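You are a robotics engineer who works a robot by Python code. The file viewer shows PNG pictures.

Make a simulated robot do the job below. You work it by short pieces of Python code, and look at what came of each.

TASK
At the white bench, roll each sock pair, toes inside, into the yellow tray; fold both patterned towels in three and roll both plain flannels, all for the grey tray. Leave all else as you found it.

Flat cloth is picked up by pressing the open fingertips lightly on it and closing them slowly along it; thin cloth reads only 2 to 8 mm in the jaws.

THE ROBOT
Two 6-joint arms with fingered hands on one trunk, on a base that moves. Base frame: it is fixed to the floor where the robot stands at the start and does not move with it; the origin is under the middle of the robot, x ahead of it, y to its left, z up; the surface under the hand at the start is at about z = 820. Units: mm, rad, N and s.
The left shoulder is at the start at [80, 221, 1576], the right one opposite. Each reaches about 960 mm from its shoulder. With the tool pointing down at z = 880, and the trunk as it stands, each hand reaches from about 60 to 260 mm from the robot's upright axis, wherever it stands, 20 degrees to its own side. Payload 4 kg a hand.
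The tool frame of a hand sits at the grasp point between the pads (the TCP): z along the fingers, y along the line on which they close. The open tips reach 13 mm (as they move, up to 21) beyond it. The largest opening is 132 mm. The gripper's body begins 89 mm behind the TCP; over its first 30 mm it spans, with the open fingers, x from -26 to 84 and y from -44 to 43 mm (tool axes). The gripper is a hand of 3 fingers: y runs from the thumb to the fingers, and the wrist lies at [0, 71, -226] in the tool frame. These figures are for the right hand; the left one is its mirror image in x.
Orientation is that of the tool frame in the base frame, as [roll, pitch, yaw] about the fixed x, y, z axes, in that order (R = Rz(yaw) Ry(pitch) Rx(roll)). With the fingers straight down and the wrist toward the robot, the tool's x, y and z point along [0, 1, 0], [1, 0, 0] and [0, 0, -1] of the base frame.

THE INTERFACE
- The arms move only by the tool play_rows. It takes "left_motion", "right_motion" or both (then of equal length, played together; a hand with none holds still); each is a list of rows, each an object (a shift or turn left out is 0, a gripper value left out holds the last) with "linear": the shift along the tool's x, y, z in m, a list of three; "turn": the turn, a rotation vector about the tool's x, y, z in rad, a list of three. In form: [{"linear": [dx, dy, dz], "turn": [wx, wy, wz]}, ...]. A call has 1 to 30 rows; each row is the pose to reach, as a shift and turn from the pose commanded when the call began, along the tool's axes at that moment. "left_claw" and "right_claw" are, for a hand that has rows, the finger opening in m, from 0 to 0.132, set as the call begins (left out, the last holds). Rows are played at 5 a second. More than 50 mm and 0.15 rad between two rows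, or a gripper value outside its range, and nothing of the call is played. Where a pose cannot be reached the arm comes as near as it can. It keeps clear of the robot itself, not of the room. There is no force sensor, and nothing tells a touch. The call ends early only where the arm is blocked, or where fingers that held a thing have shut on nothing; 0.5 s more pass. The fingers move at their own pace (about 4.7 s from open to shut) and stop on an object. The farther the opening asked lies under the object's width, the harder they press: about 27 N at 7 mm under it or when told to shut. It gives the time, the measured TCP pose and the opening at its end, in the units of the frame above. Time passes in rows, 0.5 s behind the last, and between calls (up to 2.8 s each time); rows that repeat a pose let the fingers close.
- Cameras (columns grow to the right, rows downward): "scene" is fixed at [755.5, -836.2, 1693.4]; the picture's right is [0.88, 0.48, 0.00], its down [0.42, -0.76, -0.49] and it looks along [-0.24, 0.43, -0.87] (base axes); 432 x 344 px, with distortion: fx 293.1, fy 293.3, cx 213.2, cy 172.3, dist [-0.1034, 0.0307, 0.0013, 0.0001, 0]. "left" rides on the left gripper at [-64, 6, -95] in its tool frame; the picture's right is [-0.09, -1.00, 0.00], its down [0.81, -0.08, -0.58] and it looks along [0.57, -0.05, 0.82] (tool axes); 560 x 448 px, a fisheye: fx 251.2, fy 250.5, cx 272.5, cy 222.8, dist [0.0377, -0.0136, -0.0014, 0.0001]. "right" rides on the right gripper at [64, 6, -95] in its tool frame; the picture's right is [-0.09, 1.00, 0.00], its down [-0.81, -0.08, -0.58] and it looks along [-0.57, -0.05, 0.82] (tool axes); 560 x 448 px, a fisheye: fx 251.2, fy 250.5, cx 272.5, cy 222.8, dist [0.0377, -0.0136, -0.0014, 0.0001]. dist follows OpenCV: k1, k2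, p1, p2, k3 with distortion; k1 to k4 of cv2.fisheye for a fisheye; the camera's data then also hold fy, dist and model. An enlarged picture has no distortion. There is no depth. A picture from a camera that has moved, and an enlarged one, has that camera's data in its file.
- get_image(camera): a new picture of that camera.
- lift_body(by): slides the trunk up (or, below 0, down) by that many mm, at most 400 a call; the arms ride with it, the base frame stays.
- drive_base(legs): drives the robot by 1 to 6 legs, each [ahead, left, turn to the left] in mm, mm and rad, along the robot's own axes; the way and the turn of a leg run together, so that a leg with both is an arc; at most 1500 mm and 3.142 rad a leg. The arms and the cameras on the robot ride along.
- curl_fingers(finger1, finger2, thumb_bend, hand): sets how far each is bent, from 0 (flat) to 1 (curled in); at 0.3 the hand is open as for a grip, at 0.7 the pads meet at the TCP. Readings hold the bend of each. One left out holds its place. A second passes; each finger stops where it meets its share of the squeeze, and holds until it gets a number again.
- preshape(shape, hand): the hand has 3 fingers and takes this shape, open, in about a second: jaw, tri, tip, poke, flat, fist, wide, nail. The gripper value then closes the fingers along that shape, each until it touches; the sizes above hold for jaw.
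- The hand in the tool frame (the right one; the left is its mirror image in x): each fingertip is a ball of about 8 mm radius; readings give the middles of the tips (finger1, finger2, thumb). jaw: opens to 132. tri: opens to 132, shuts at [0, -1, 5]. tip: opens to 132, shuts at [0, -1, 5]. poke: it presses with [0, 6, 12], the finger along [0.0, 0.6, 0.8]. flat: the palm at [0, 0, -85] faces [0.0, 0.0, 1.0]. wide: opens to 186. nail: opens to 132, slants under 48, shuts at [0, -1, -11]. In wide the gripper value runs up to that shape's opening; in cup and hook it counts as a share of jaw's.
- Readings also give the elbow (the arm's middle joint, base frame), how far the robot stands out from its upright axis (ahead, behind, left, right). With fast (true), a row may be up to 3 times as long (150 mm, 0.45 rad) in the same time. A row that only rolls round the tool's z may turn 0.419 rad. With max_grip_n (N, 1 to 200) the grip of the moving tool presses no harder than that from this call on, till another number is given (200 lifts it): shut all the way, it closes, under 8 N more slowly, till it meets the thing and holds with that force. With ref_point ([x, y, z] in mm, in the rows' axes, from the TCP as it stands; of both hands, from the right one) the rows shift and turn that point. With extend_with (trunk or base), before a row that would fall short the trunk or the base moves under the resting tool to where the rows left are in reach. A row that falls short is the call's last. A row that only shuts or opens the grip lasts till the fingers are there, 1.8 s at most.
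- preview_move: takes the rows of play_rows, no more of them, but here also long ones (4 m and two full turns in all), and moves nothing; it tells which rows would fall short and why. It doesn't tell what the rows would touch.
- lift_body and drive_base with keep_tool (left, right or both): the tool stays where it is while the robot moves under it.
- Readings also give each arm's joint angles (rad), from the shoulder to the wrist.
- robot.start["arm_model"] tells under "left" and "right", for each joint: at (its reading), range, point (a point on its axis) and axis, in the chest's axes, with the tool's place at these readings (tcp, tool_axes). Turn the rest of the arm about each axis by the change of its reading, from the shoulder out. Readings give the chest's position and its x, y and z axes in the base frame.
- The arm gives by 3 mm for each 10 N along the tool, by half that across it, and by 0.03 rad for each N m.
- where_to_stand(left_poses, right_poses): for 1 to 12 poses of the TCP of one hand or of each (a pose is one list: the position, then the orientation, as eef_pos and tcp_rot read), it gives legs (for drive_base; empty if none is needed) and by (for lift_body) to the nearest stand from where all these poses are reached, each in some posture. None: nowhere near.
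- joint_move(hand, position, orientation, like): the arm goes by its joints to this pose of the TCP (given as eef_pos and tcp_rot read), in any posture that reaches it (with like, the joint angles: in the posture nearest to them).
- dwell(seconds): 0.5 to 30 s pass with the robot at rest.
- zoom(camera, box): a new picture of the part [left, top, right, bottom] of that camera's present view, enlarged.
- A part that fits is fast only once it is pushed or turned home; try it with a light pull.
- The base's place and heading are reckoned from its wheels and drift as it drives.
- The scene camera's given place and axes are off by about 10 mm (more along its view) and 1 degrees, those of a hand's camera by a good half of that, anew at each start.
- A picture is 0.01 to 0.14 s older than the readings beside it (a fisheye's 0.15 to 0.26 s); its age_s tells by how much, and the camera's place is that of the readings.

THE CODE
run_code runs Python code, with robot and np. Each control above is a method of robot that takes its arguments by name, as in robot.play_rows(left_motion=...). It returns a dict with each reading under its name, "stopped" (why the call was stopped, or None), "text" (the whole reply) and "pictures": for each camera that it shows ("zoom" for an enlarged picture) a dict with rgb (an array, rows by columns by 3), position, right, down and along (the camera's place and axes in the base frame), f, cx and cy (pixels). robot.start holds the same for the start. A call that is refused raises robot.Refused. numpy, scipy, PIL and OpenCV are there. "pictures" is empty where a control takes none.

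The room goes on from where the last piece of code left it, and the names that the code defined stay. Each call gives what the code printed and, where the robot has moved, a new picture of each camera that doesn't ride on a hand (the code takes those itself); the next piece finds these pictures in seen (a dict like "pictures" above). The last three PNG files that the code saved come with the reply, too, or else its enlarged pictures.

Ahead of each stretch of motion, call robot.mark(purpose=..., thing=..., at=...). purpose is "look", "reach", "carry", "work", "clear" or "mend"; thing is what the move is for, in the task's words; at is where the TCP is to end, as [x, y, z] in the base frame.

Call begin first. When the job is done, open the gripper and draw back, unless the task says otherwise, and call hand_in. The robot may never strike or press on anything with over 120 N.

Request:
begin()

```text
The code runs in /workdir/runs/start0.
time: 0.0
left_eef_pos: [409.8, -77.0, 933.0]
left_tcp_rot: [3.14, 0.002, 1.573]
left_width: 132.0
left_shape: jaw
left_bend: [0.3, 0.3, 0.3]
left_fingertips: [[-11.5, 74.7, 4.7], [11.9, 73.9, 5.1], [-0.5, -75.0, 3.4]]
left_joint angles: [-0.641, 0.335, 0.0, 1.129, 0.438, -2.012, 0.717]
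left_elbow: [208.0, 126.0, 1234.0]
right_eef_pos: [464.1, -494.3, 933.4]
right_tcp_rot: [-3.142, -0.002, 1.571]
right_width: 132.0
right_shape: jaw
right_bend: [0.3, 0.3, 0.3]
right_fingertips: [[11.8, 73.6, 4.7], [-11.4, 73.5, 4.9], [0.1, -75.3, 4.6]]
right_joint angles: [0.541, 0.447, 0.0, 0.962, -0.374, -2.002, -0.595]
right_elbow: [248.0, -322.0, 1254.0]
trunk travel left (down, up): [-828.0, 12.0]
robot x, y, heading: [2.6, -0.0, -0.002]
stands out: [600.0, 290.0, 320.0, 550.0]
chest position: [3.9, -2.3, 1575.7]
chest axes: [[1.0, 0.0, -0.0025], [0.0, 1.0, 0.0015], [0.0025, -0.0015, 1.0]]
at 0 s; pictures: scene
```

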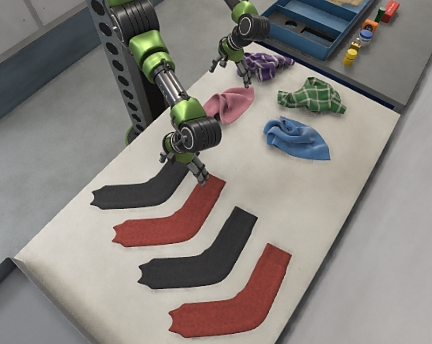

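```python
from PIL import Image
import json
print({k:v for k,v in robot.start.items() if k not in('pictures','text')})
def save(p,name,scale=1):
    im=Image.fromarray(p['rgb'])
    if scale!=1: im=im.resize((int(im.width*scale),int(im.height*scale)),Image.LANCZOS)
    im.save(name)
s=robot.get_image(camera='scene'); print({k:v for k,v in s['pictures']['scene'].items() if k!='rgb'})
save(s['pictures']['scene'],'scene.png',3)
for c in ['left','right']:
    r=robot.get_image(camera=c); p=r['pictures'][c]; print({k:v for k,v in p.items() if k!='rgb'})
    save(p,c+'.png',2)
```

```text
{'stopped': None, 'time': 0.0, 'left_eef_pos': [409.8, -77.0, 933.0], 'left_tcp_rot': [3.14, 0.002, 1.573], 'left_width': 132.0, 'left_shape': 'jaw', 'left_bend': [0.3, 0.3, 0.3], 'left_fingertips': [[-11.5, 74.7, 4.7], [11.9, 73.9, 5.1], [-0.5, -75.0, 3.4]], 'left_joint angles': [-0.641, 0.335, 0.0, 1.129, 0.438, -2.012, 0.717], 'left_elbow': [208.0, 126.0, 1234.0], 'right_eef_pos': [464.1, -494.3, 933.4], 'right_tcp_rot': [-3.142, -0.002, 1.571], 'right_width': 132.0, 'right_shape': 'jaw', 'right_bend': [0.3, 0.3, 0.3], 'right_fingertips': [[11.8, 73.6, 4.7], [-11.4, 73.5, 4.9], [0.1, -75.3, 4.6]], 'right_joint angles': [0.541, 0.447, 0.0, 0.962, -0.374, -2.002, -0.595], 'right_elbow': [248.0, -322.0, 1254.0], 'trunk travel left (down, up)': [-828.0, 12.0], 'robot x, y, heading': [2.6, -0.0, -0.002], 'stands out': [600.0, 290.0, 320.0, 550.0], 'chest position': [3.9, -2.3, 1575.7], 'chest axes': [[1.0, 0.0, -0.0025], [0.0, 1.0, 0.0015], [0.0025, -0.0015, 1.0]], 'arm_model': {'left': {'at': [-0.64001, 0.33545, 0.0, 1.12888, 0.43878, -2.01167, 0.7175], 'range': [[-1.8675, 1.8675], [-1.15192, 2.16421], [0.0, 0.0], [0.03491, 2.56563], [-2.86234, 2.86234], [-2.00713, 2.00713], [-3.00197, 3.00197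]], 'point': [[75.9, 223.3, 103.6], [76.1, 223.1, 0.0], [106.1, 200.8, -106.1], [204.7, 127.5, -341.1], [288.9, 64.8, -390.2], [474.4, -73.3, -414.3], [429.8, -73.6, -468.2]], 'axis': [[-0.0025, 0.0015, 1.0], [-0.5972, -0.8021, -0.0003], [0.0, 0.0, 0.0], [-0.5972, -0.8021, -0.0003], [-0.7978, 0.594, 0.1034], [-0.5055, -0.7524, 0.4223], [0.6377, 0.0039, 0.7703]], 'slides': [False, False, False, False, False, False, False], 'tcp': [405.2, -74.3, -640.3], 'tool_axes': [[-0.0013, 1.0, -0.004], [1.0, 0.0013, 0.0066], [0.0066, -0.004, -1.0]]}, 'right': {'at': [0.54158, 0.44663, 0.0, 0.96168, -0.37298, -2.00189, -0.59446], 'range': [[-1.8675, 1.8675], [-1.15192, 2.16421], [0.0, 0.0], [0.03491, 2.56563], [-2.86234, 2.86234], [-2.00713, 2.00713], [-3.00197, 3.00197]], 'point': [[75.9, -218.4, 104.3], [76.1, -218.5, 0.6], [118.0, -243.7, -100.7], [245.0, -320.2, -320.6], [332.4, -372.7, -375.5], [529.2, -491.1, -412.5], [484.4, -491.2, -466.3]], 'axis': [[0.0025, -0.0015, -1.0], [-0.5155, -0.8569, 0.0], [0.0, 0.0, 0.0], [-0.5155, -0.8569, 0.0], [0.846, -0.509, -0.159], [-0.4305, -0.8279, 0.3597], [-0.6394, -0.0015, -0.7688]], 'slides': [False, False, False, False, False, False, False], 'tcp': [459.5, -491.6, -638.4], 'tool_axes': [[-0.0001, 1.0, -0.0019], [1.0, 0.0001, 0.0044], [0.0044, -0.0019, -1.0]]}}}
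{'position': array([ 755.5, -836.2, 1693.4]), 'right': array([0.8759, 0.4825, 0.    ]), 'down': array([ 0.4201, -0.7626, -0.4919]), 'along': array([-0.2373,  0.4308, -0.8707]), 'f': 293.1, 'cx': 213.2, 'cy': 172.3, 'fy': 293.3, 'dist': array([-1.034e-01,  3.070e-02,  1.300e-03,  1.000e-04,  0.000e+00]), 'model': 'radial', 'age_s': 0.063}
{'position': array([ 416.1, -140.6, 1027.7]), 'right': array([-0.9956, -0.0938, -0.0016]), 'down': array([-0.0777,  0.8151,  0.5741]), 'along': array([-0.0525,  0.5717, -0.8188]), 'f': 251.2, 'cx': 272.5, 'cy': 222.8, 'fy': 250.5, 'dist': array([ 0.0377, -0.0136, -0.0014,  0.0001]), 'model': 'fisheye', 'age_s': 0.182}
{'position': array([ 470.5, -430.4, 1028.9]), 'right': array([ 9.957e-01, -9.260e-02, -6.000e-04]), 'down': array([-0.0754, -0.8152,  0.5741]), 'along': array([-0.0537, -0.5716, -0.8188]), 'f': 251.2, 'cx': 272.5, 'cy': 222.8, 'fy': 250.5, 'dist': array([ 0.0377, -0.0136, -0.0014,  0.0001]), 'model': 'fisheye', 'age_s': 0.198}
at 0 s; pictures: scene.png, left.png, right.png
```

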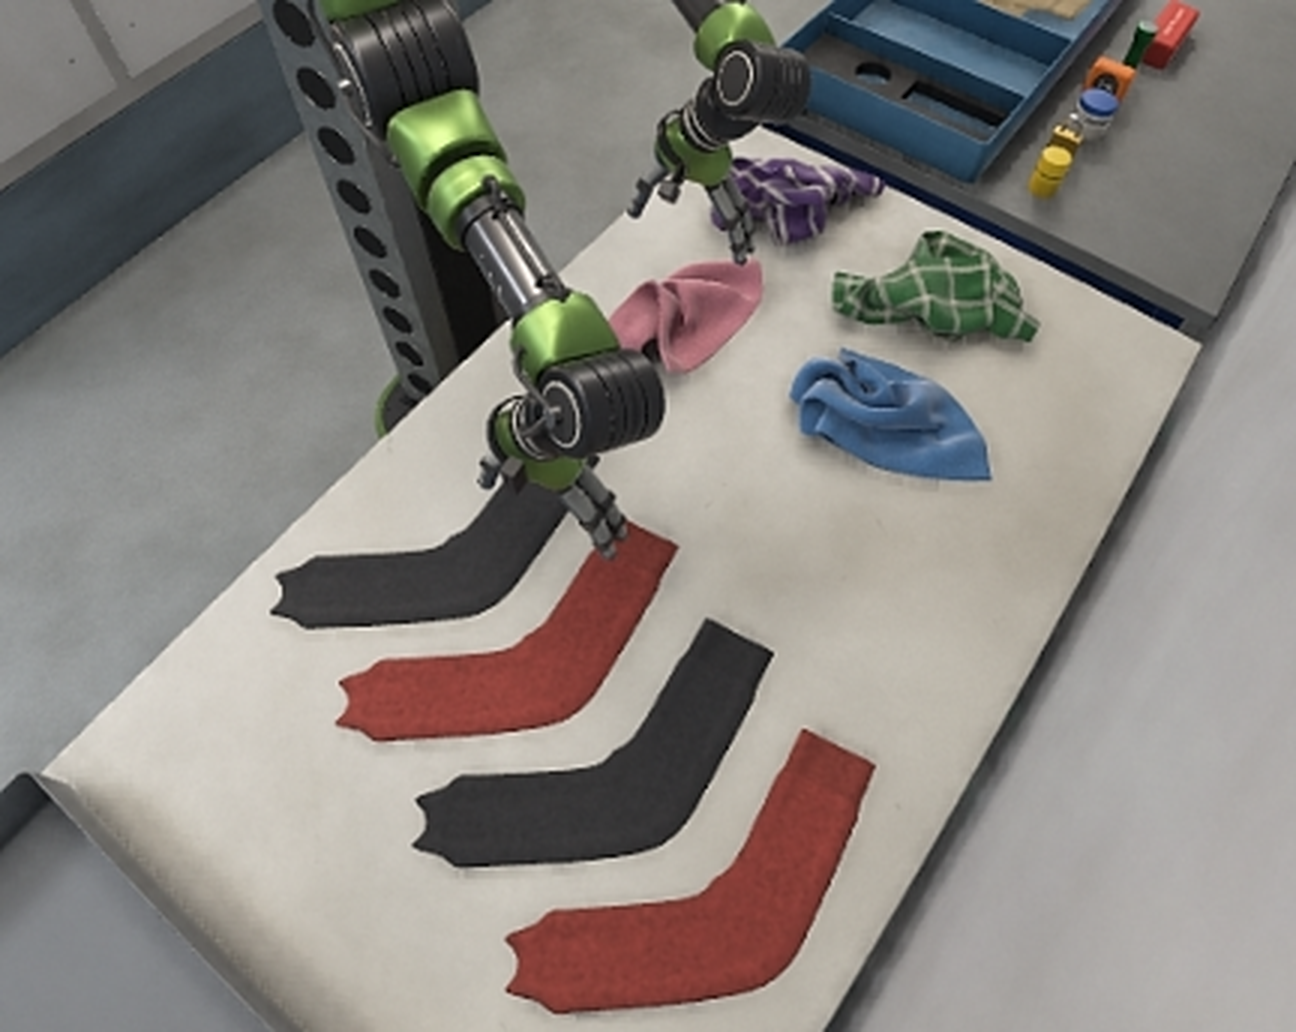

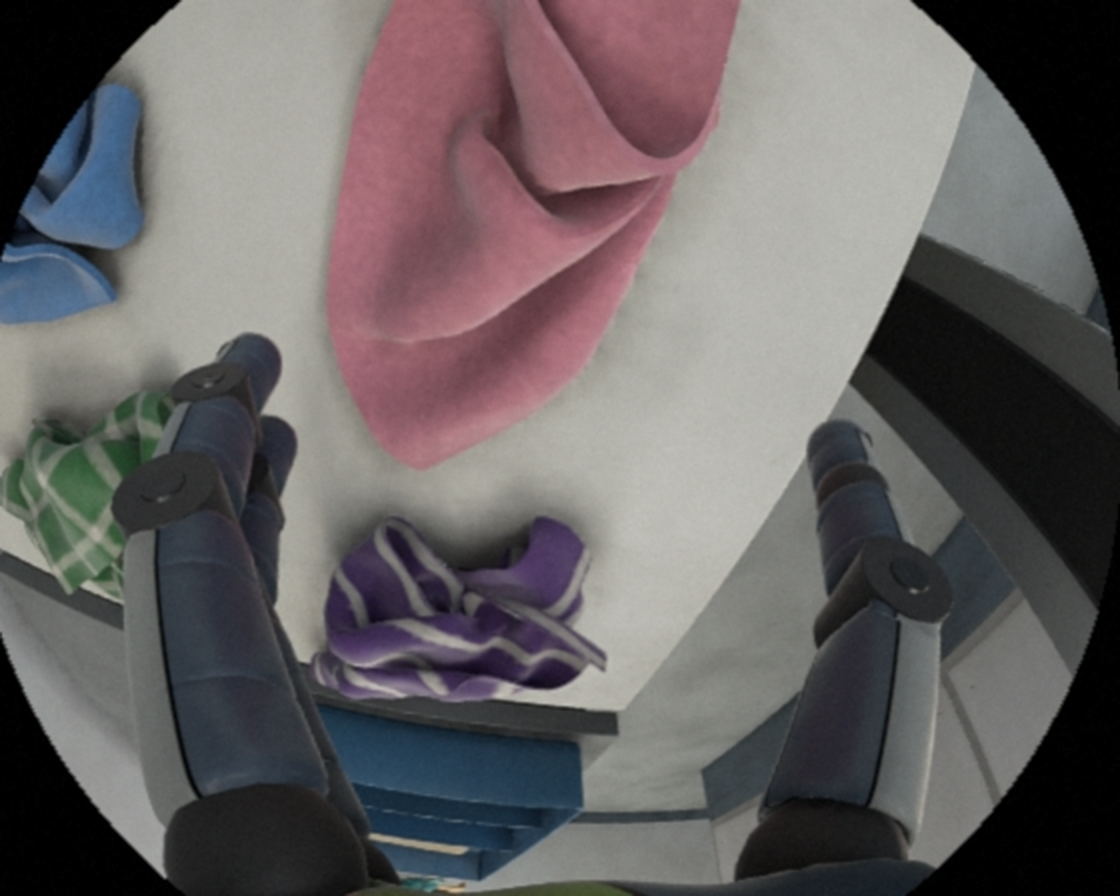

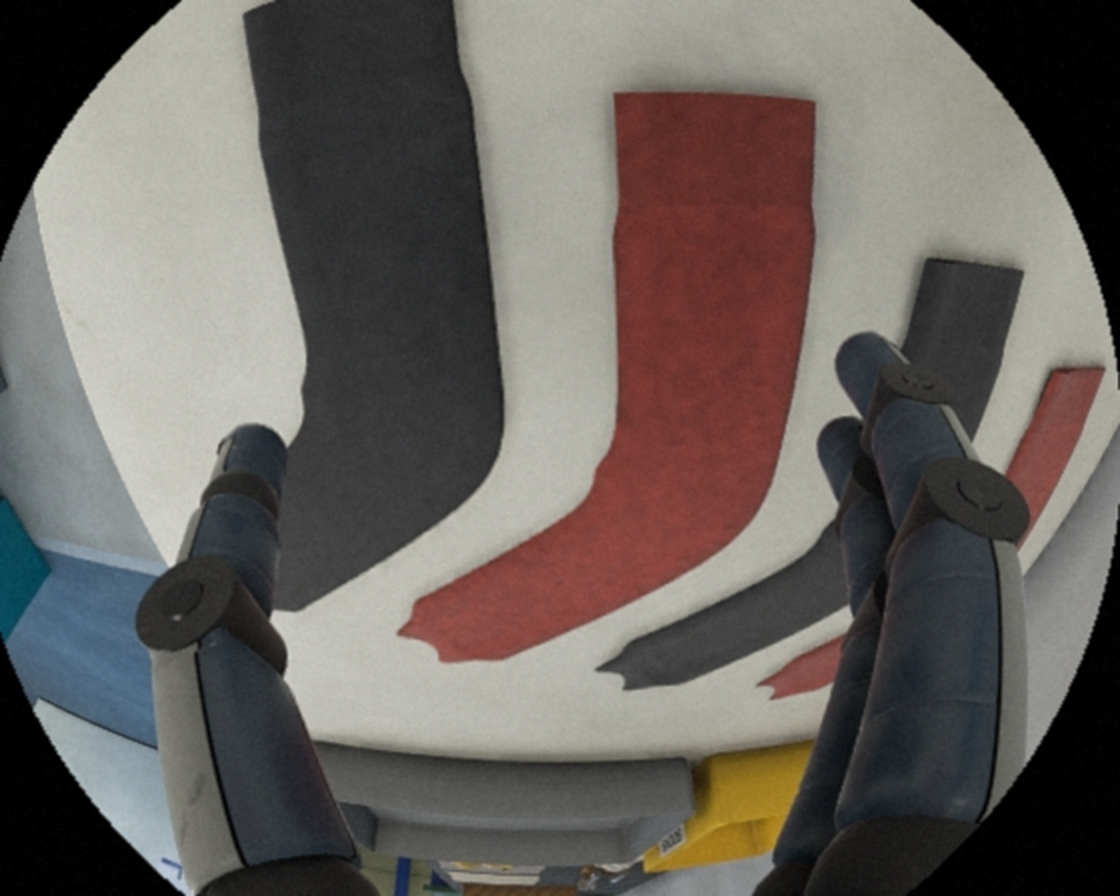

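```python
import cv2
from PIL import ImageDraw
def project(p,P):
    P=np.asarray(P,float); sh=P.shape[:-1]; P=P.reshape(-1,3)
    d=P-np.array(p['position']); X=d@np.array(p['right']); Y=d@np.array(p['down']); Z=d@np.array(p['along'])
    f=p['f']; fy=p.get('fy',f); m=p.get('model',None)
    if m=='fisheye':
        r=np.hypot(X,Y)+1e-9; th=np.arctan2(r,Z); k=p['dist']
        td=th*(1+k[0]*th**2+k[1]*th**4+k[2]*th**6+k[3]*th**8)
        u=f*td*X/r+p['cx']; v=fy*td*Y/r+p['cy']; bad=th>1.35
    else:
        bad=Z<=1; Z=np.where(bad,1,Z); x=X/Z;y=Y/Z
        if m=='radial':
            k1,k2,p1,p2,k3=p['dist']; r2=x*x+y*y; g=1+k1*r2+k2*r2**2+k3*r2**3
            bad|=r2>1.6
            x,y=x*g+2*p1*x*y+p2*(r2+2*x*x), y*g+p1*(r2+2*y*y)+2*p2*x*y
        u=f*x+p['cx']; v=fy*y+p['cy']
    u=np.where(bad,-1e4,u); v=np.where(bad,-1e4,v)
    return np.stack([u,v],-1).reshape(sh+(2,))
def ray(p,u,v):
    f=p['f']; fy=p.get('fy',f); m=p.get('model',None)
    x=(u-p['cx'])/f; y=(v-p['cy'])/fy
    if m=='fisheye':
        td=np.hypot(x,y)+1e-12; th=td;k=p['dist']
        for _ in range(20): th=td/(1+k[0]*th**2+k[1]*th**4+k[2]*th**6+k[3]*th**8)
        d=np.array([np.sin(th)*x/td,np.sin(th)*y/td,np.cos(th)])
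    elif m=='radial':
        K=np.array([[f,0,p['cx']],[0,fy,p['cy']],[0,0,1.]])
        q=cv2.undistortPoints(np.array([[[u,v]]],float),K,np.array(p['dist'],float))[0,0]; d=np.array([q[0],q[1],1])
    else: d=np.array([x,y,1.])
    w=d[0]*np.array(p['right'])+d[1]*np.array(p['down'])+d[2]*np.array(p['along'])
    return w/np.linalg.norm(w)
def hit(p,u,v,z=820):
    d=ray(p,u,v); o=np.array(p['position']); return o+d*(z-o[2])/d[2]
def tri(obs):
    A=np.zeros((3,3));b=np.zeros(3)
    for p,u,v in obs:
        d=ray(p,u,v);M=np.eye(3)-np.outer(d,d);A+=M;b+=M@np.array(p['position'])
    X=np.linalg.solve(A,b)
    return X,[np.linalg.norm(np.cross(X-np.array(p['position']),ray(p,u,v))) for p,u,v in obs]
def ortho(p,x0,x1,y0,y1,z=820,s=1.0,name=None,step=50,grid=True):
    # picture: up = +x, left = +y
    W=int((y1-y0)*s);H=int((x1-x0)*s)
    yy=y1-(np.arange(W)+.5)/s; xx=x1-(np.arange(H)+.5)/s
    Y,X=np.meshgrid(yy,xx); uv=project(p,np.stack([X,Y,np.full_like(X,z)],-1)).astype(np.float32)
    im=cv2.remap(p['rgb'],uv[...,0],uv[...,1],cv2.INTER_CUBIC)
    if name:
        I=Image.fromarray(im); D=ImageDraw.Draw(I,'RGBA')
        if grid:
          for x in range(int(np.ceil(x0/step)*step),int(x1)+1,step):
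            D.line([(0,(x1-x)*s),(W,(x1-x)*s)],fill=(0,200,255,70)); D.text((2,(x1-x)*s),str(x),fill=(255,0,0,255))
          for y in range(int(np.ceil(y0/step)*step),int(y1)+1,step):
            D.line([((y1-y)*s,0),((y1-y)*s,H)],fill=(0,200,255,70)); D.text(((y1-y)*s+2,2),str(y),fill=(255,0,0,255))
        I.save(name)
    return im
S0=s['pictures']['scene']
L0=robot.get_image(camera='left')['pictures']['left'];R0=robot.get_image(camera='right')['pictures']['right']
ortho(S0,150,1000,-1150,450,name='o1.png',s=0.9,step=100)
ortho(R0,150,1000,-1300,-300,name='o2.png',s=1.0,step=100)
ortho(L0,150,1000,-400,450,name='o3.png',s=1.0,step=100)
```

```text
at 0 s; pictures: o1.png, o2.png, o3.png
```

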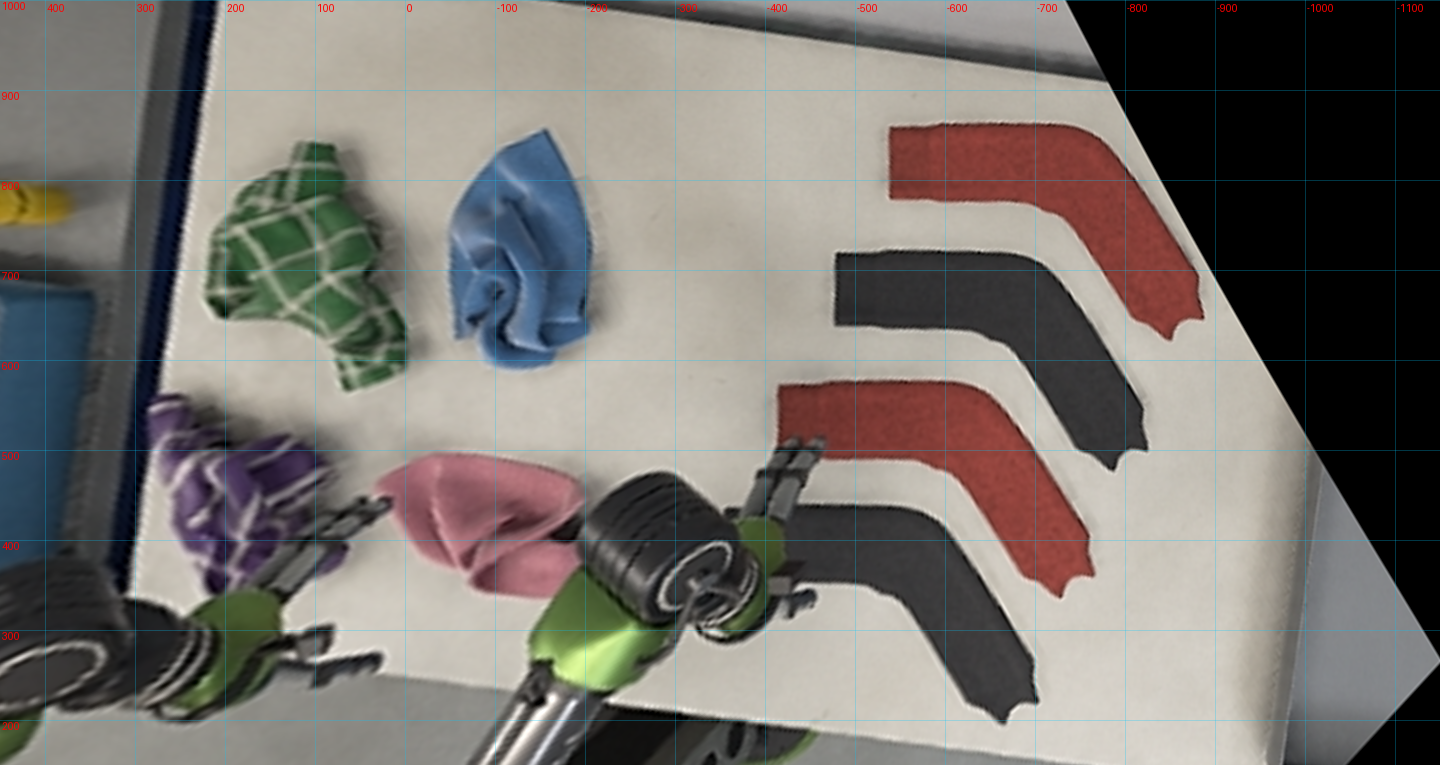

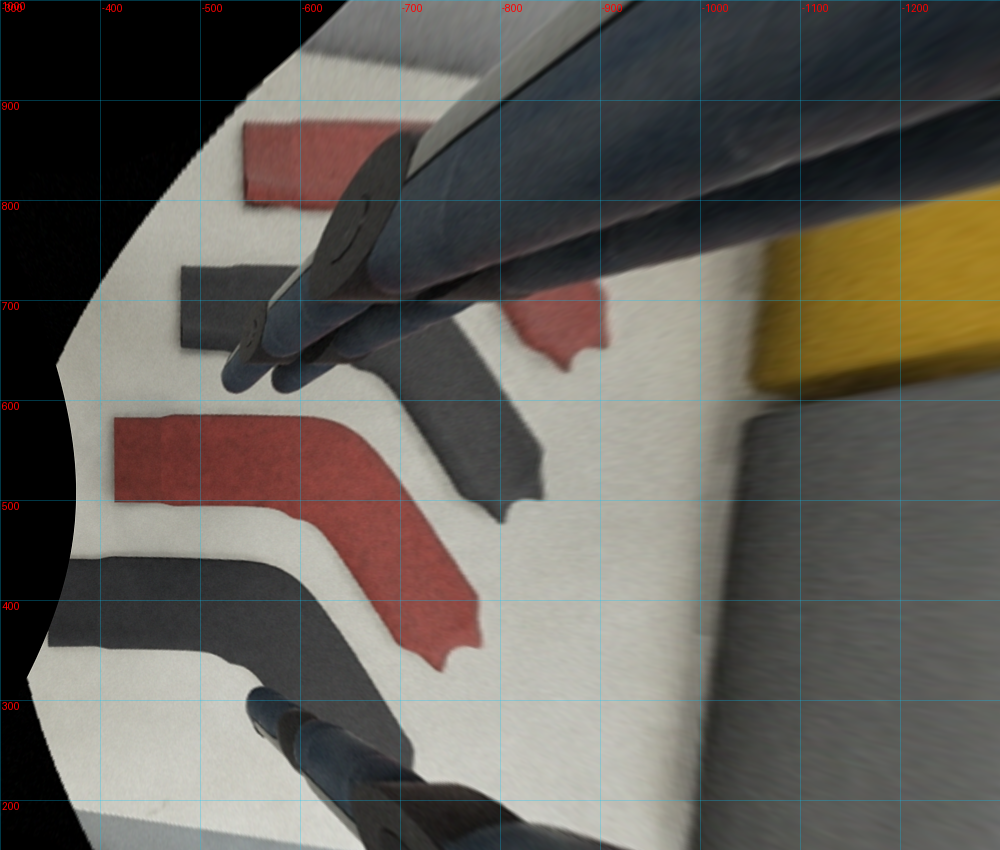

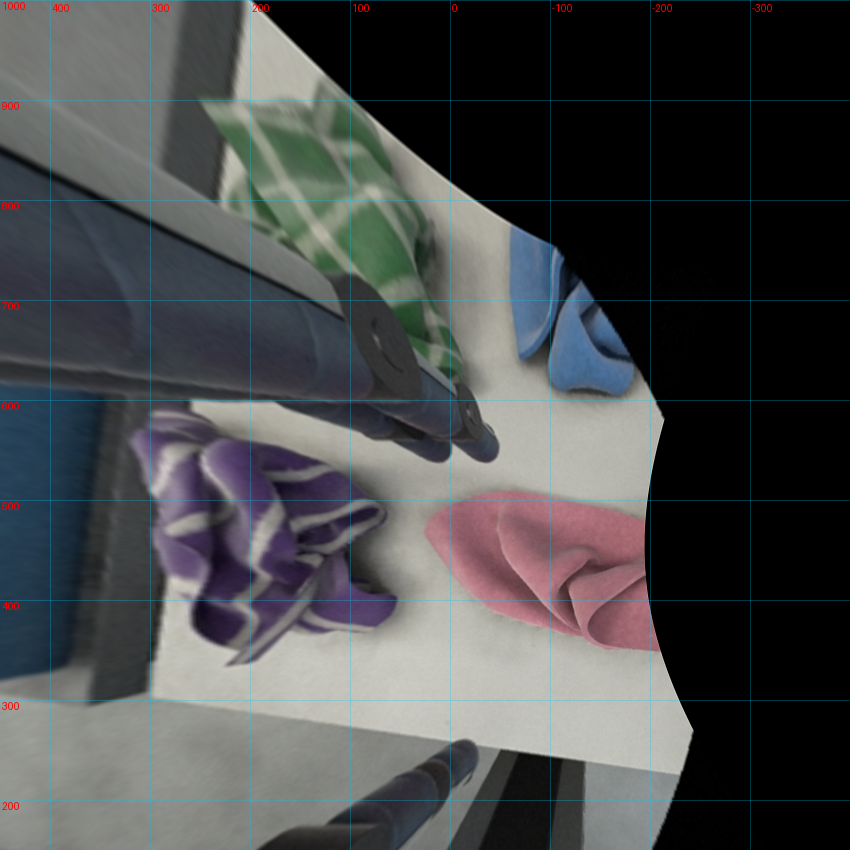

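```python
def Z(box,cam='scene',name=None):
    r=robot.zoom(camera=cam,box=[int(b) for b in box]); p=r['pictures']['zoom']
    if name: save(p,name)
    return p
z1=Z([195,35,355,175],name='z1.png')
print({k:v for k,v in z1.items() if k!='rgb'},z1['rgb'].shape)
z2=Z([255,70,350,165],name='z2.png')
z3=Z([195,40,300,130],name='z3.png')
print(z2['rgb'].shape,z3['rgb'].shape)
```

```text
{'position': array([ 755.5, -836.2, 1693.4]), 'right': array([0.8759, 0.4825, 0.    ]), 'down': array([ 0.4201, -0.7626, -0.4919]), 'along': array([-0.2373,  0.4308, -0.8707]), 'f': 685.7, 'cx': 64.0, 'cy': 336.6, 'age_s': 0.063} (343, 432, 3)
(343, 432, 3) (343, 432, 3)
at 0 s; pictures: z1.png, z2.png, z3.png
```

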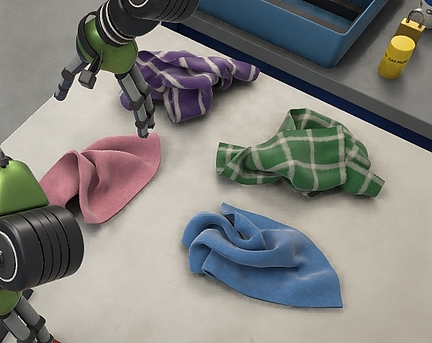

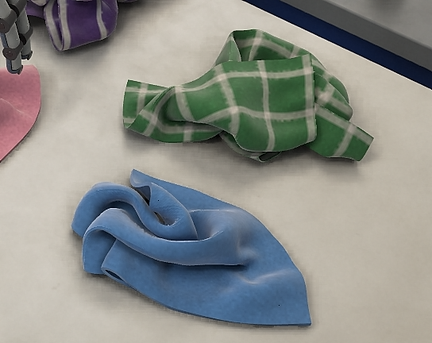

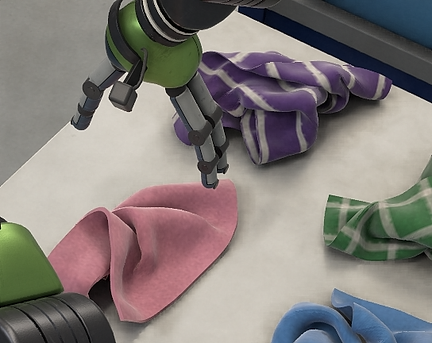

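```python
import time
def hires(box,k=4,cam='scene'):
    # stitched pinhole picture of box, k x magnified
    l,t,r,b=box
    W0,H0=(432,344) if cam=='scene' else (560,448)
    l=max(l,0);t=max(t,0);r=min(r,W0);b=min(b,H0)
    tw=W0/k; th=H0/k
    nx=max(1,int(np.ceil((r-l-tw)/(tw*0.85)))+1); ny=max(1,int(np.ceil((b-t-th)/(th*0.85)))+1)
    tiles=[]
    for x in (np.linspace(l,r-tw,nx) if nx>1 else [np.clip((l+r-tw)/2,0,W0-tw)]):
        for y in (np.linspace(t,b-th,ny) if ny>1 else [np.clip((t+b-th)/2,0,H0-th)]):
            tiles.append(Z([round(x),round(y),min(W0,round(x+tw)),min(H0,round(y+th))],cam))
    f=293.1*k
    ex=[]
    for p in tiles:
        h,w=p['rgb'].shape[:2]
        ex.append([(0-p['cx'])/p['f'],(0-p['cy'])/p['f'],(w-1-p['cx'])/p['f'],(h-1-p['cy'])/p['f']])
    ex=np.array(ex); x0,y0=ex[:,:2].min(0); x1,y1=ex[:,2:].max(0)
    W=int((x1-x0)*f);H=int((y1-y0)*f); acc=np.zeros((H,W,3));wt=np.zeros((H,W))
    for p in tiles:
        h,w=p['rgb'].shape[:2]; a=f/p['f']
        M=np.array([[a,0,-a*p['cx']-x0*f],[0,a,-a*p['cy']-y0*f]])
        m=np.minimum(np.minimum(np.arange(w),np.arange(w)[::-1])[None,:],np.minimum(np.arange(h),np.arange(h)[::-1])[:,None]).astype(np.float32)+0.01
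        I=cv2.warpAffine(p['rgb'],M,(W,H),flags=cv2.INTER_CUBIC,borderMode=cv2.BORDER_REPLICATE); mm=cv2.warpAffine(m,M,(W,H))**2
        acc+=I*mm[...,None];wt+=mm
    out=dict(tiles[0]); out.update(rgb=(acc/np.maximum(wt,1e-9)[...,None]).clip(0,255).astype(np.uint8),f=f,cx=-x0*f,cy=-y0*f)
    return out
t0=time.time()
H0=hires([0,0,432,344],4); print(time.time()-t0, H0['rgb'].shape)
save(H0,'h0.png',0.8)
ortho(H0,150,950,-950,-300,s=1.5,name='o1.png')
ortho(H0,250,950,-300,350,s=1.7,name='o2.png')
```

```text
10.908284425735474 (1485, 1871, 3)
at 0 s; pictures: h0.png, o1.png, o2.png
```

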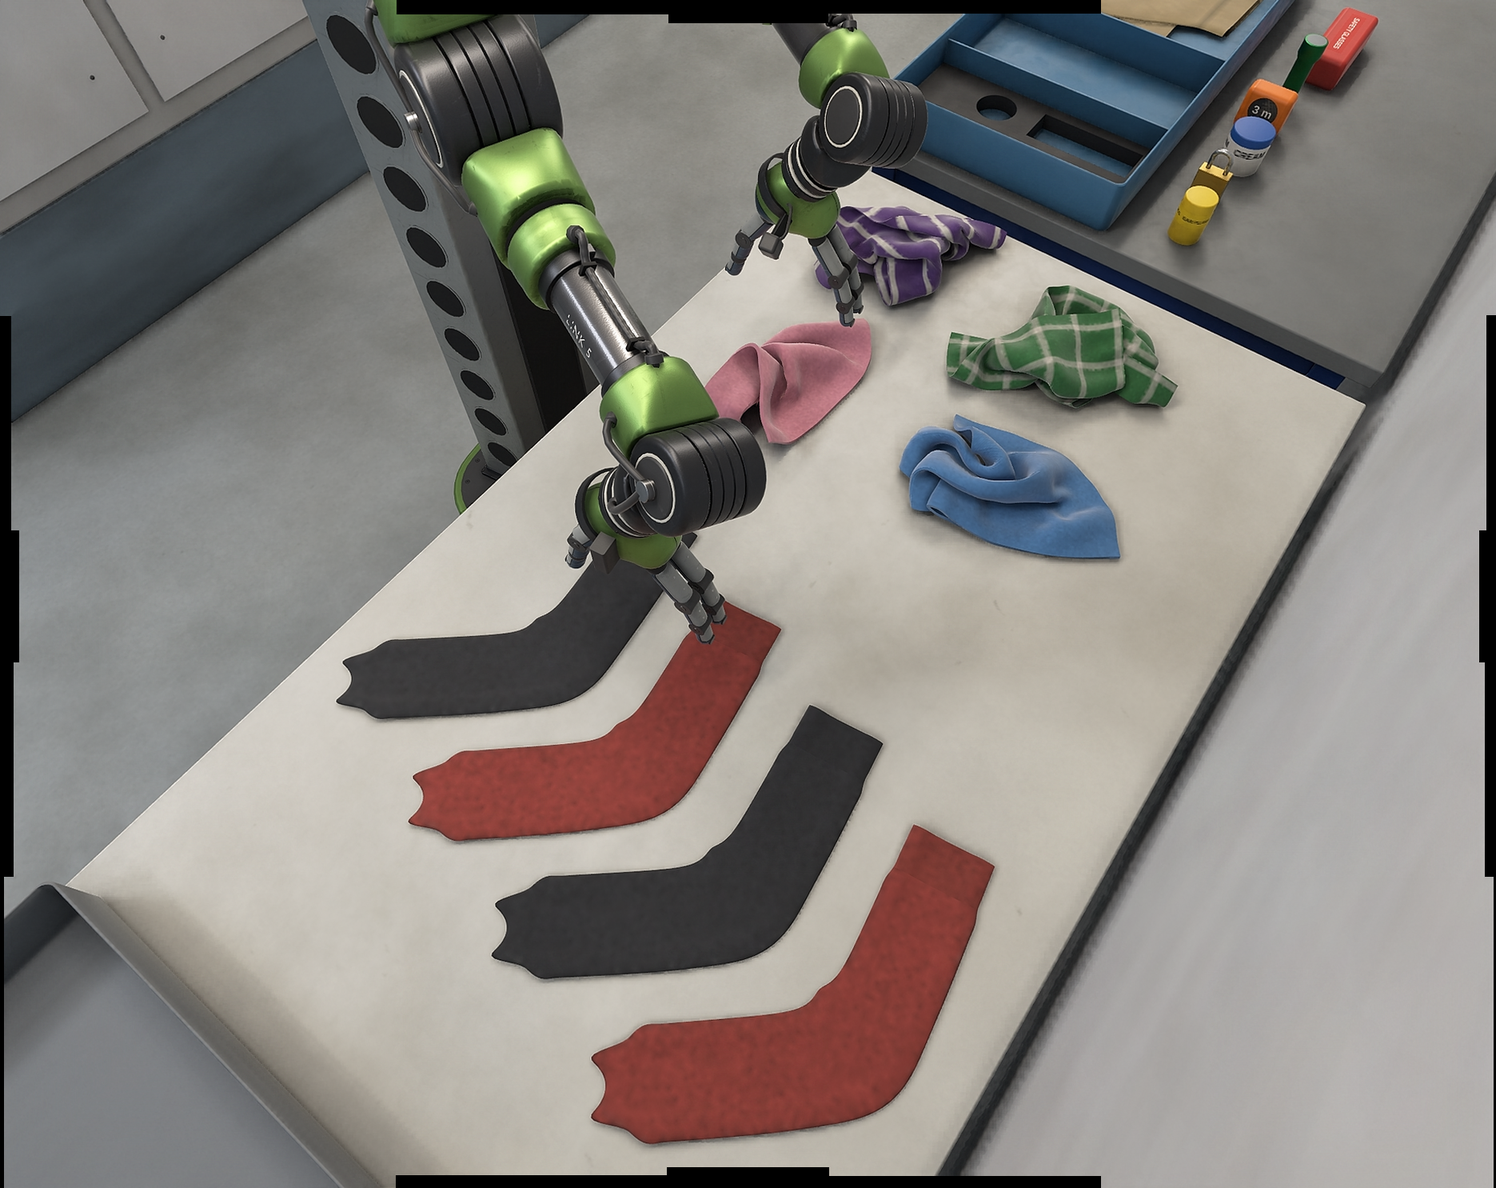

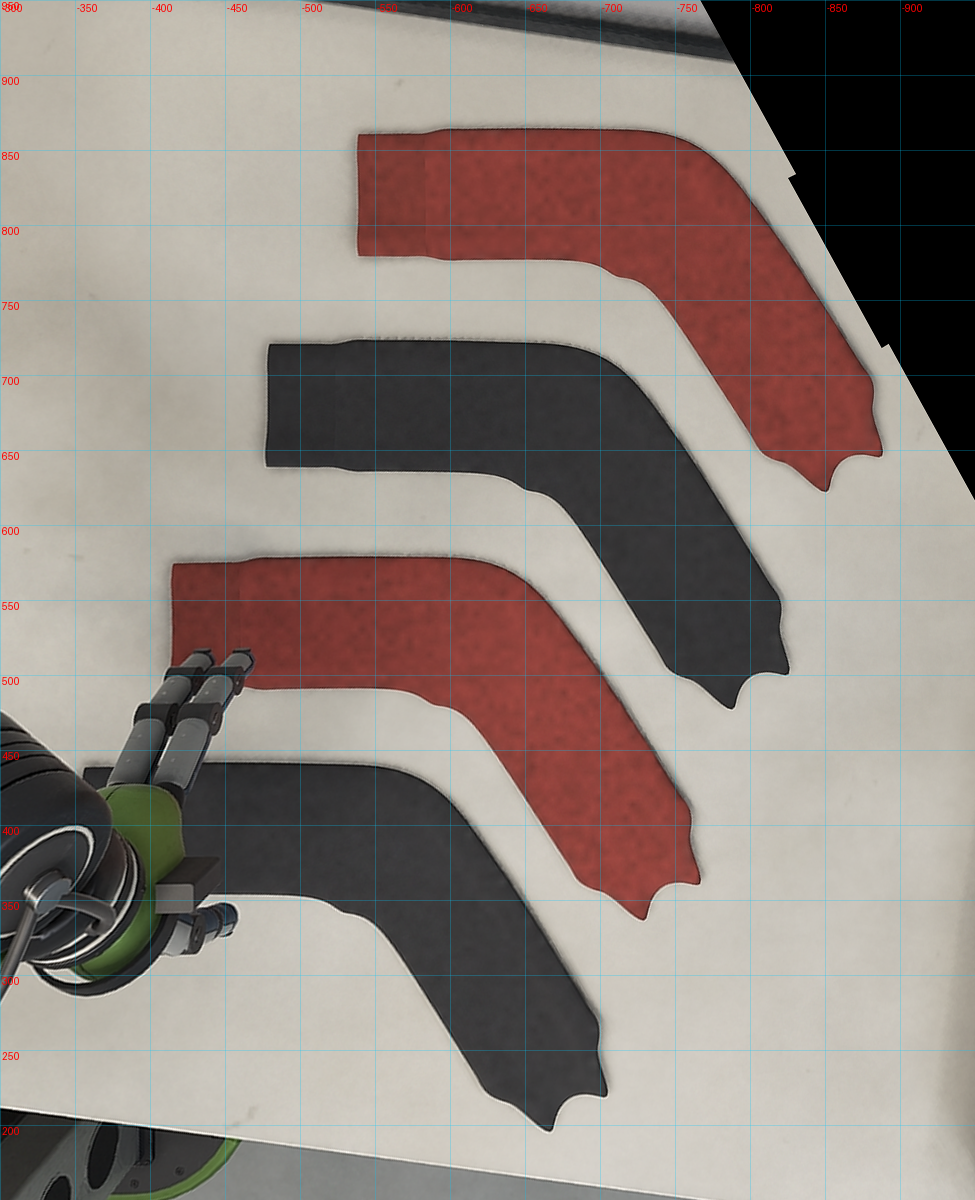

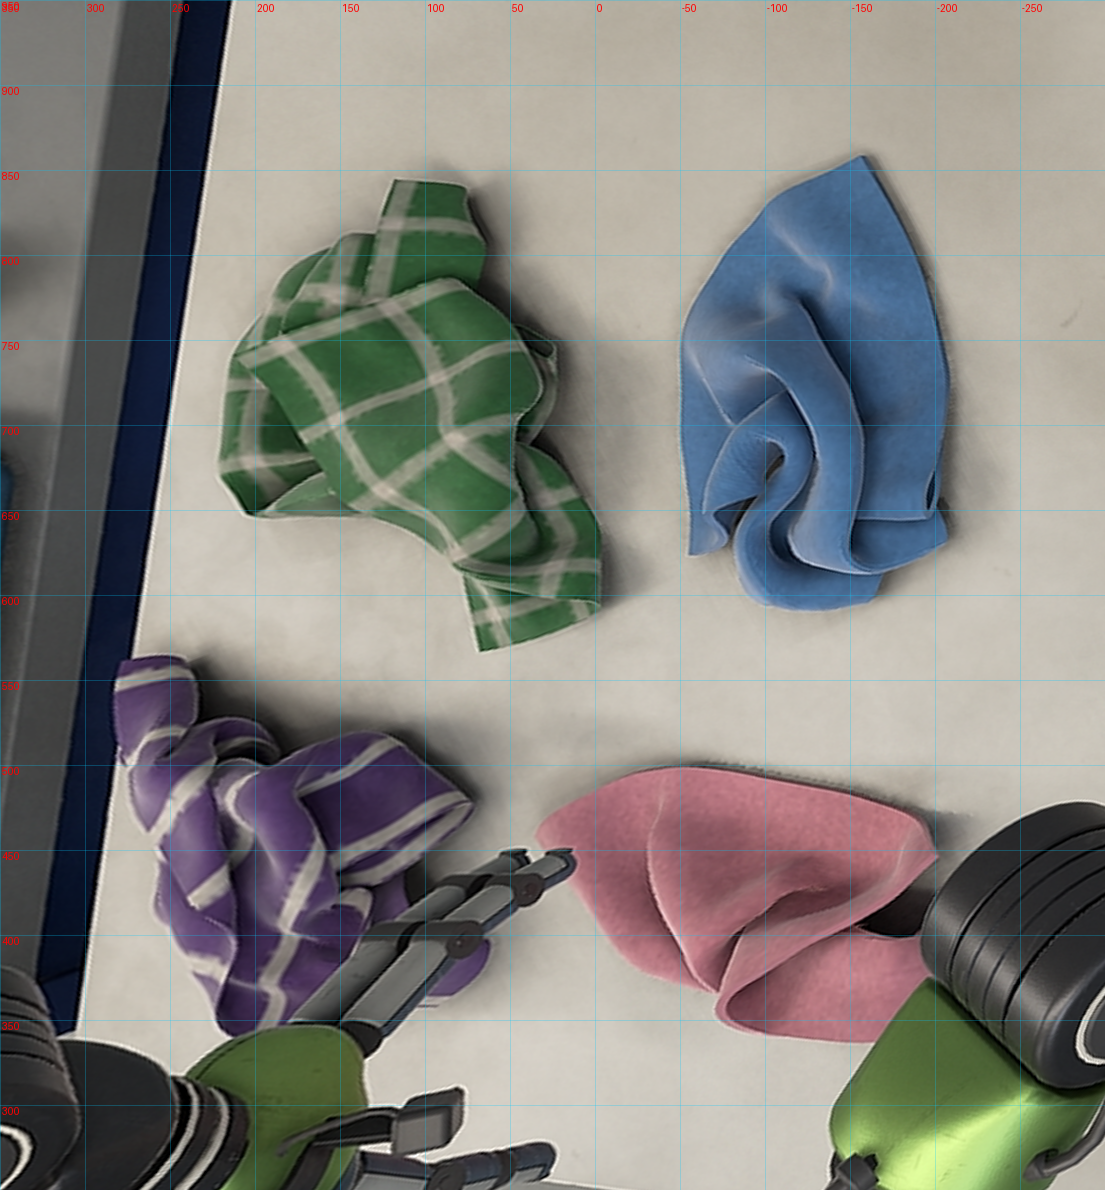

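```python
za=Z([140,330,440,448],'right',name='z1.png')
zb=Z([290,340,430,448],'right',name='z2.png')
zc=Z([0,150,200,448],'right',name='z3.png')
from scipy.spatial.transform import Rotation as Rot
AM=robot.start['arm_model']
JI=[0,1,3,4,5,6]
def fk(side,q,full=False):
    m=AM[side]; R=np.eye(3); t=np.zeros(3); pts=[];axs=[]
    for i in range(7):
        a=np.array(m['axis'][i]); p=np.array(m['point'][i])
        pts.append(R@p+t); axs.append(R@a)
        if i==2: continue
        Ri=Rot.from_rotvec(a/np.linalg.norm(a)*(q[i]-m['at'][i])).as_matrix()
        t=R@(p-Ri@p)+t; R=R@Ri
    T=np.array(m['tool_axes']).T
    P=R@np.array(m['tcp'])+t; Rt=R@T
    return (P,Rt,np.array(pts),np.array(axs)) if full else (P,Rt)
for sd in['left','right']:
    print(fk(sd,robot.start[sd+'_joint angles']))
    P,Rt,pts,axs=fk(sd,[0]*7,True); print(P.round(),Rt.round(2),pts.round(),axs.round(2),sep='\n')
```

```text
(array([ 404.75277293,  -74.32497533, -640.48055882]), array([[ 2.94887543e-04,  1.00000110e+00,  6.54795725e-03],
       [ 1.00000326e+00, -2.99460636e-04, -3.34065389e-03],
       [-3.33014466e-03,  6.55414675e-03, -1.00000276e+00]]))
[ 169.  222. -935.]
[[-0.    0.76  0.64]
 [ 1.    0.   -0.  ]
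 [-0.    0.64 -0.76]]
[[  76.  223.  104.]
 [  76.  223.    0.]
 [  76.  223. -112.]
 [ 115.  223. -375.]
 [  77.  222. -484.]
 [  78.  222. -717.]
 [  78.  222. -787.]]
[[-0.  0.  1.]
 [ 0. -1.  0.]
 [ 0.  0.  0.]
 [ 0. -1.  0.]
 [-0.  0.  1.]
 [ 0. -1.  0.]
 [-0.  0.  1.]]
(array([ 459.80981746, -491.69639233, -638.09622733]), array([[-0.00121742,  0.99999935,  0.0043819 ],
       [ 0.99999735,  0.00122101, -0.00272253],
       [-0.00272742,  0.00437877, -0.99999818]]))
[ 169. -220. -934.]
[[ 0.    0.76  0.64]
 [ 1.    0.   -0.  ]
 [-0.    0.64 -0.76]]
[[  76. -218.  104.]
 [  76. -219.    1.]
 [  76. -219. -112.]
 [ 115. -219. -374.]
 [  77. -219. -484.]
 [  78. -220. -716.]
 [  78. -220. -786.]]
[[ 0. -0. -1.]
 [-0. -1.  0.]
 [ 0.  0.  0.]
 [-0. -1.  0.]
 [ 0. -0. -1.]
 [-0. -1.  0.]
 [ 0. -0. -1.]]
at 0 s; pictures: z1.png, z2.png, z3.png
```

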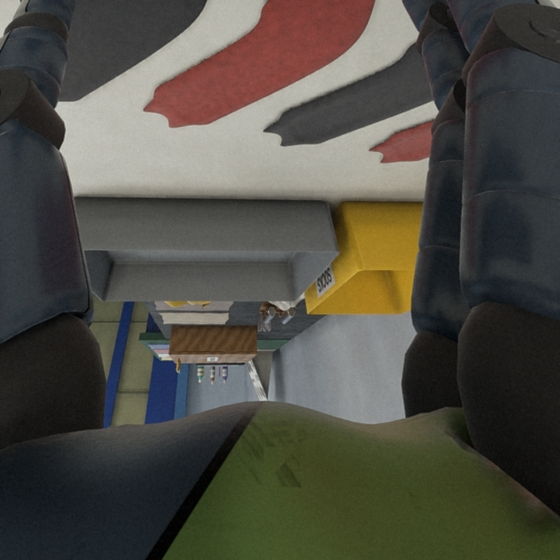

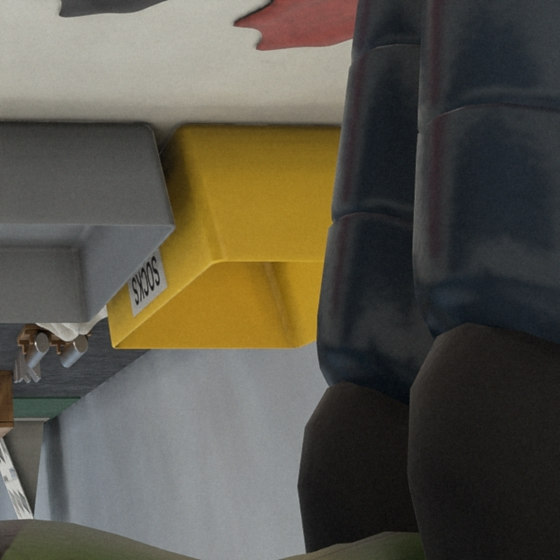

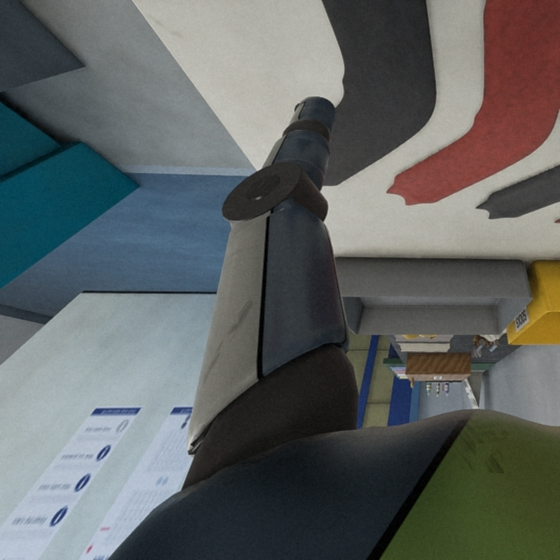

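```python
za=Z([110,90,190,160],name='z1.png')
zb=Z([380,60,560,330],'left',name='z2.png')
zc=Z([60,0,220,130],name='z3.png')
for (u,v) in [(455,485),(470,447),(465,508),(497,455),(490,422),(350,45),(308,10)]:
    print((u,v),[hit(H0,u/0.8,v/0.8,z).round() for z in (100,200,300,400,800,1100)])
```

```text
(455, 485) [array([-331.,  -97.,  100.]), array([-263., -144.,  200.]), array([-195., -190.,  300.]), array([-126., -236.,  400.]), array([ 146., -422.,  800.]), array([ 351., -561., 1100.])]
(470, 447) [array([-364.,   -1.,  100.]), array([-294.,  -53.,  200.]), array([-224., -106.,  300.]), array([-154., -158.,  400.]), array([ 128., -368.,  800.]), array([ 338., -525., 1100.])]
(465, 508) [array([-277., -134.,  100.]), array([-212., -178.,  200.]), array([-148., -222.,  300.]), array([ -83., -266.,  400.]), array([ 177., -443.,  800.]), array([ 371., -575., 1100.])]
(497, 455) [array([-301.,    9.,  100.]), array([-235.,  -44.,  200.]), array([-168.,  -97.,  300.]), array([-102., -150.,  400.]), array([ 163., -362.,  800.]), array([ 362., -521., 1100.])]
(490, 422) [array([-368.,   76.,  100.]), array([-297.,   19.,  200.]), array([-227.,  -39.,  300.]), array([-156.,  -96.,  400.]), array([ 126., -325.,  800.]), array([ 337., -497., 1100.])]
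(350, 45) [array([-1573.,  1030.,   100.]), array([-1426.,   913.,   200.]), array([-1280.,   795.,   300.]), array([-1134.,   678.,   400.]), array([-550.,  210.,  800.]), array([-111., -141., 1100.])]
(308, 10) [array([-1804.,  1110.,   100.]), array([-1643.,   988.,   200.]), array([-1483.,   866.,   300.]), array([-1322.,   744.,   400.]), array([-680.,  255.,  800.]), array([-198., -111., 1100.])]
at 0 s; pictures: z1.png, z2.png, z3.png
```

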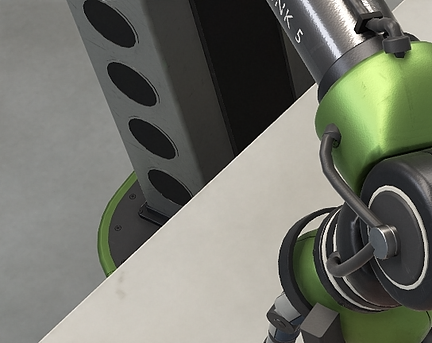

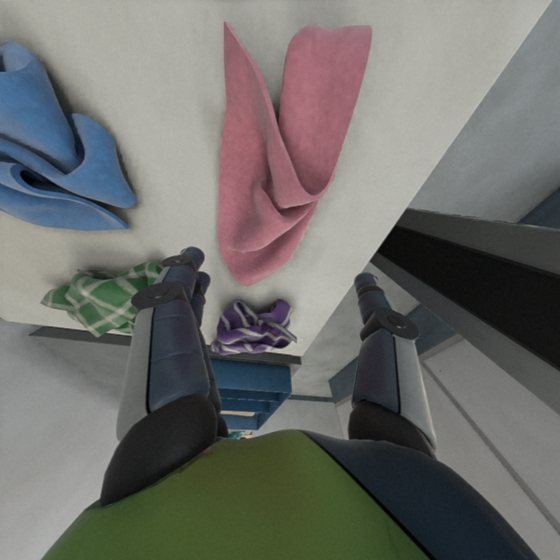

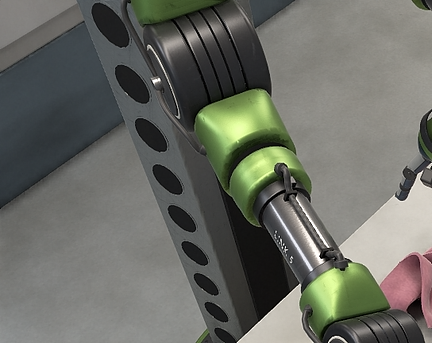

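```python
def Rz(a): c,s_=np.cos(a),np.sin(a); return np.array([[c,-s_,0],[s_,c,0],[0,0,1.]])
def Ry(a): c,s_=np.cos(a),np.sin(a); return np.array([[c,0,s_],[0,1,0],[-s_,0,c]])
def Rx(a): c,s_=np.cos(a),np.sin(a); return np.array([[1,0,0],[0,c,-s_],[0,s_,c]])
R00=np.array([[0,0.7666,0.6421],[1,0,0],[0,0.6421,-0.7666]])
WR=np.array([0,70.5,-226.])
LIM=np.array([[-1.8675,1.8675],[-1.15192,2.16421],[0.03491,2.56563],[-2.86234,2.86234],[-2.00713,2.00713],[-3.00197,3.00197]])
A1=np.arctan2(39,375);L1=np.hypot(39,375);A2=np.arctan2(-37.5,342);L2=np.hypot(37.5,342)
def ik(side,P,R,base):
    # base=(x,y,heading,chest z); returns list of (q6,margin,elbow)
    bx,by,h,cz=base; Rb=Rz(h); s_=1 if side=='left' else -1
    Pl=Rb.T@(np.array(P,float)-np.array([bx,by,cz])); Rl=Rb.T@R
    Sh=np.array([76,223 if s_>0 else -218.5,0]); W=Pl+Rl@WR-Sh; out=[]
    for flip in (1,-1):
        az=np.arctan2(flip*W[1],flip*W[0]); r=flip*np.hypot(W[0],W[1]); d=np.hypot(r,W[2])
        c=(d*d-L1**2-L2**2)/(2*L1*L2)
        if abs(c)>1 or abs(az)>2.1: continue
        e=np.arccos(c); b=np.arctan2(r,-W[2])-np.arctan2(L2*np.sin(e),L1+L2*np.cos(e))
        q2=b-A1; q4=e+A1-A2
        M=(Rz(az)@Ry(-q2-q4)).T@Rl@R00.T
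        el=Rb@(Sh+Rz(az)@np.array([L1*np.sin(b),0,-L1*np.cos(b)]))+np.array([bx,by,cz])
        for sg in (1,-1):
            be=sg*np.arccos(np.clip(M[2,2],-1,1))
            a5=np.arctan2(sg*M[1,2],sg*M[0,2]); a7=np.arctan2(sg*M[2,1],-sg*M[2,0])
            q=np.array([s_*az,q2,q4,s_*a5,-be,s_*a7])
            mg=np.minimum(q-LIM[:,0],LIM[:,1]-q); mg[2]=min(mg[2],e)
            out.append((q,mg.min(),el))
    return out
def Rdown(yaw,lean=0.,side_lean=0.):
    # yaw: direction of tool y (thumb->fingers); lean>0: wrist leans toward +tool y; side_lean>0: wrist leans toward +tool x
    return Rz(yaw)@np.array([[0,1,0],[1,0,0],[0,0,-1.]])@Rx(lean)@Ry(-side_lean)
st=robot.start
print(Rdown(0,0.3)@[0,0,-1],Rdown(0,0,0.3)@[0,0,-1])
for sd in['left','right']:
    R=Rot.from_euler('xyz',st[sd+'_tcp_rot']).as_matrix()
    print([ (q.round(2),round(m,2)) for q,m,e in ik(sd,st[sd+'_eef_pos'],R,(3.9,-2.3,0,1575.7))], st[sd+'_joint angles'])
for cz in (1576,1450,1350,1250,1150):
    print('chest',cz)
    for yaw in (0,45,90,135,160,180):
        s_=''
        for r in range(100,900,25):
            sol=[m for q,m,e in ik('right',[76+r,-218.5,838],Rdown(np.radians(yaw)),(0,0,0,cz))]
            m=max(sol) if sol else -1
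            s_+='#' if m>0.3 else '+' if m>0.05 else '.' 
        print('%4d'%yaw,s_)
print('     '+''.join(('%d'%(r//100) if r%100==0 else ' ') for r in range(100,900,25)))
```

```text
[0.29552021 0.         0.95533649] [0.         0.29552021 0.95533649]
[(array([-0.64,  0.34,  1.11,  0.44, -2.01,  0.71]), np.float64(0.0)), (array([-0.64,  0.34,  1.11, -2.7 ,  2.01, -2.43]), np.float64(0.0))] [-0.641, 0.335, 0.0, 1.129, 0.438, -2.012, 0.717]
[(array([ 0.54,  0.46,  0.94, -0.37, -1.99, -0.59]), np.float64(0.02)), (array([0.54, 0.46, 0.94, 2.77, 1.99, 2.55]), np.float64(0.02))] [0.541, 0.447, 0.0, 0.962, -0.374, -2.002, -0.595]
chest 1576
   0 ++++.....+++++..................
  45 +++++++++++++#+.................
  90 ################+...............
 135 ##################+.............
 160 ###################.............
 180 ................................
chest 1450
   0 ................................
  45 .................++.............
  90 ++++++++++++++######+...........
 135 ######################+.........
 160 ++#####################.........
 180 ................................
chest 1350
   0 ................................
  45 ................................
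  90 ............++++++++##+.........
 135 .+++++++#################.......
 160 ..++++++++++++++++++++###+......
 180 ................................
chest 1250
   0 ................................
  45 ................................
  90 ...................++++#........
 135 .......++++++++###########......
 160 ........++++++++++++++++++#.....
 180 ................................
chest 1150
   0 ................................
  45 ................................
  90 ......................+++.......
 135 ...............++++++######.....
 160 ...........+++++++++++++++++....
 180 ................................
     1   2   3   4   5   6   7   8
at 0 s; pictures: none, as the robot has not moved
```

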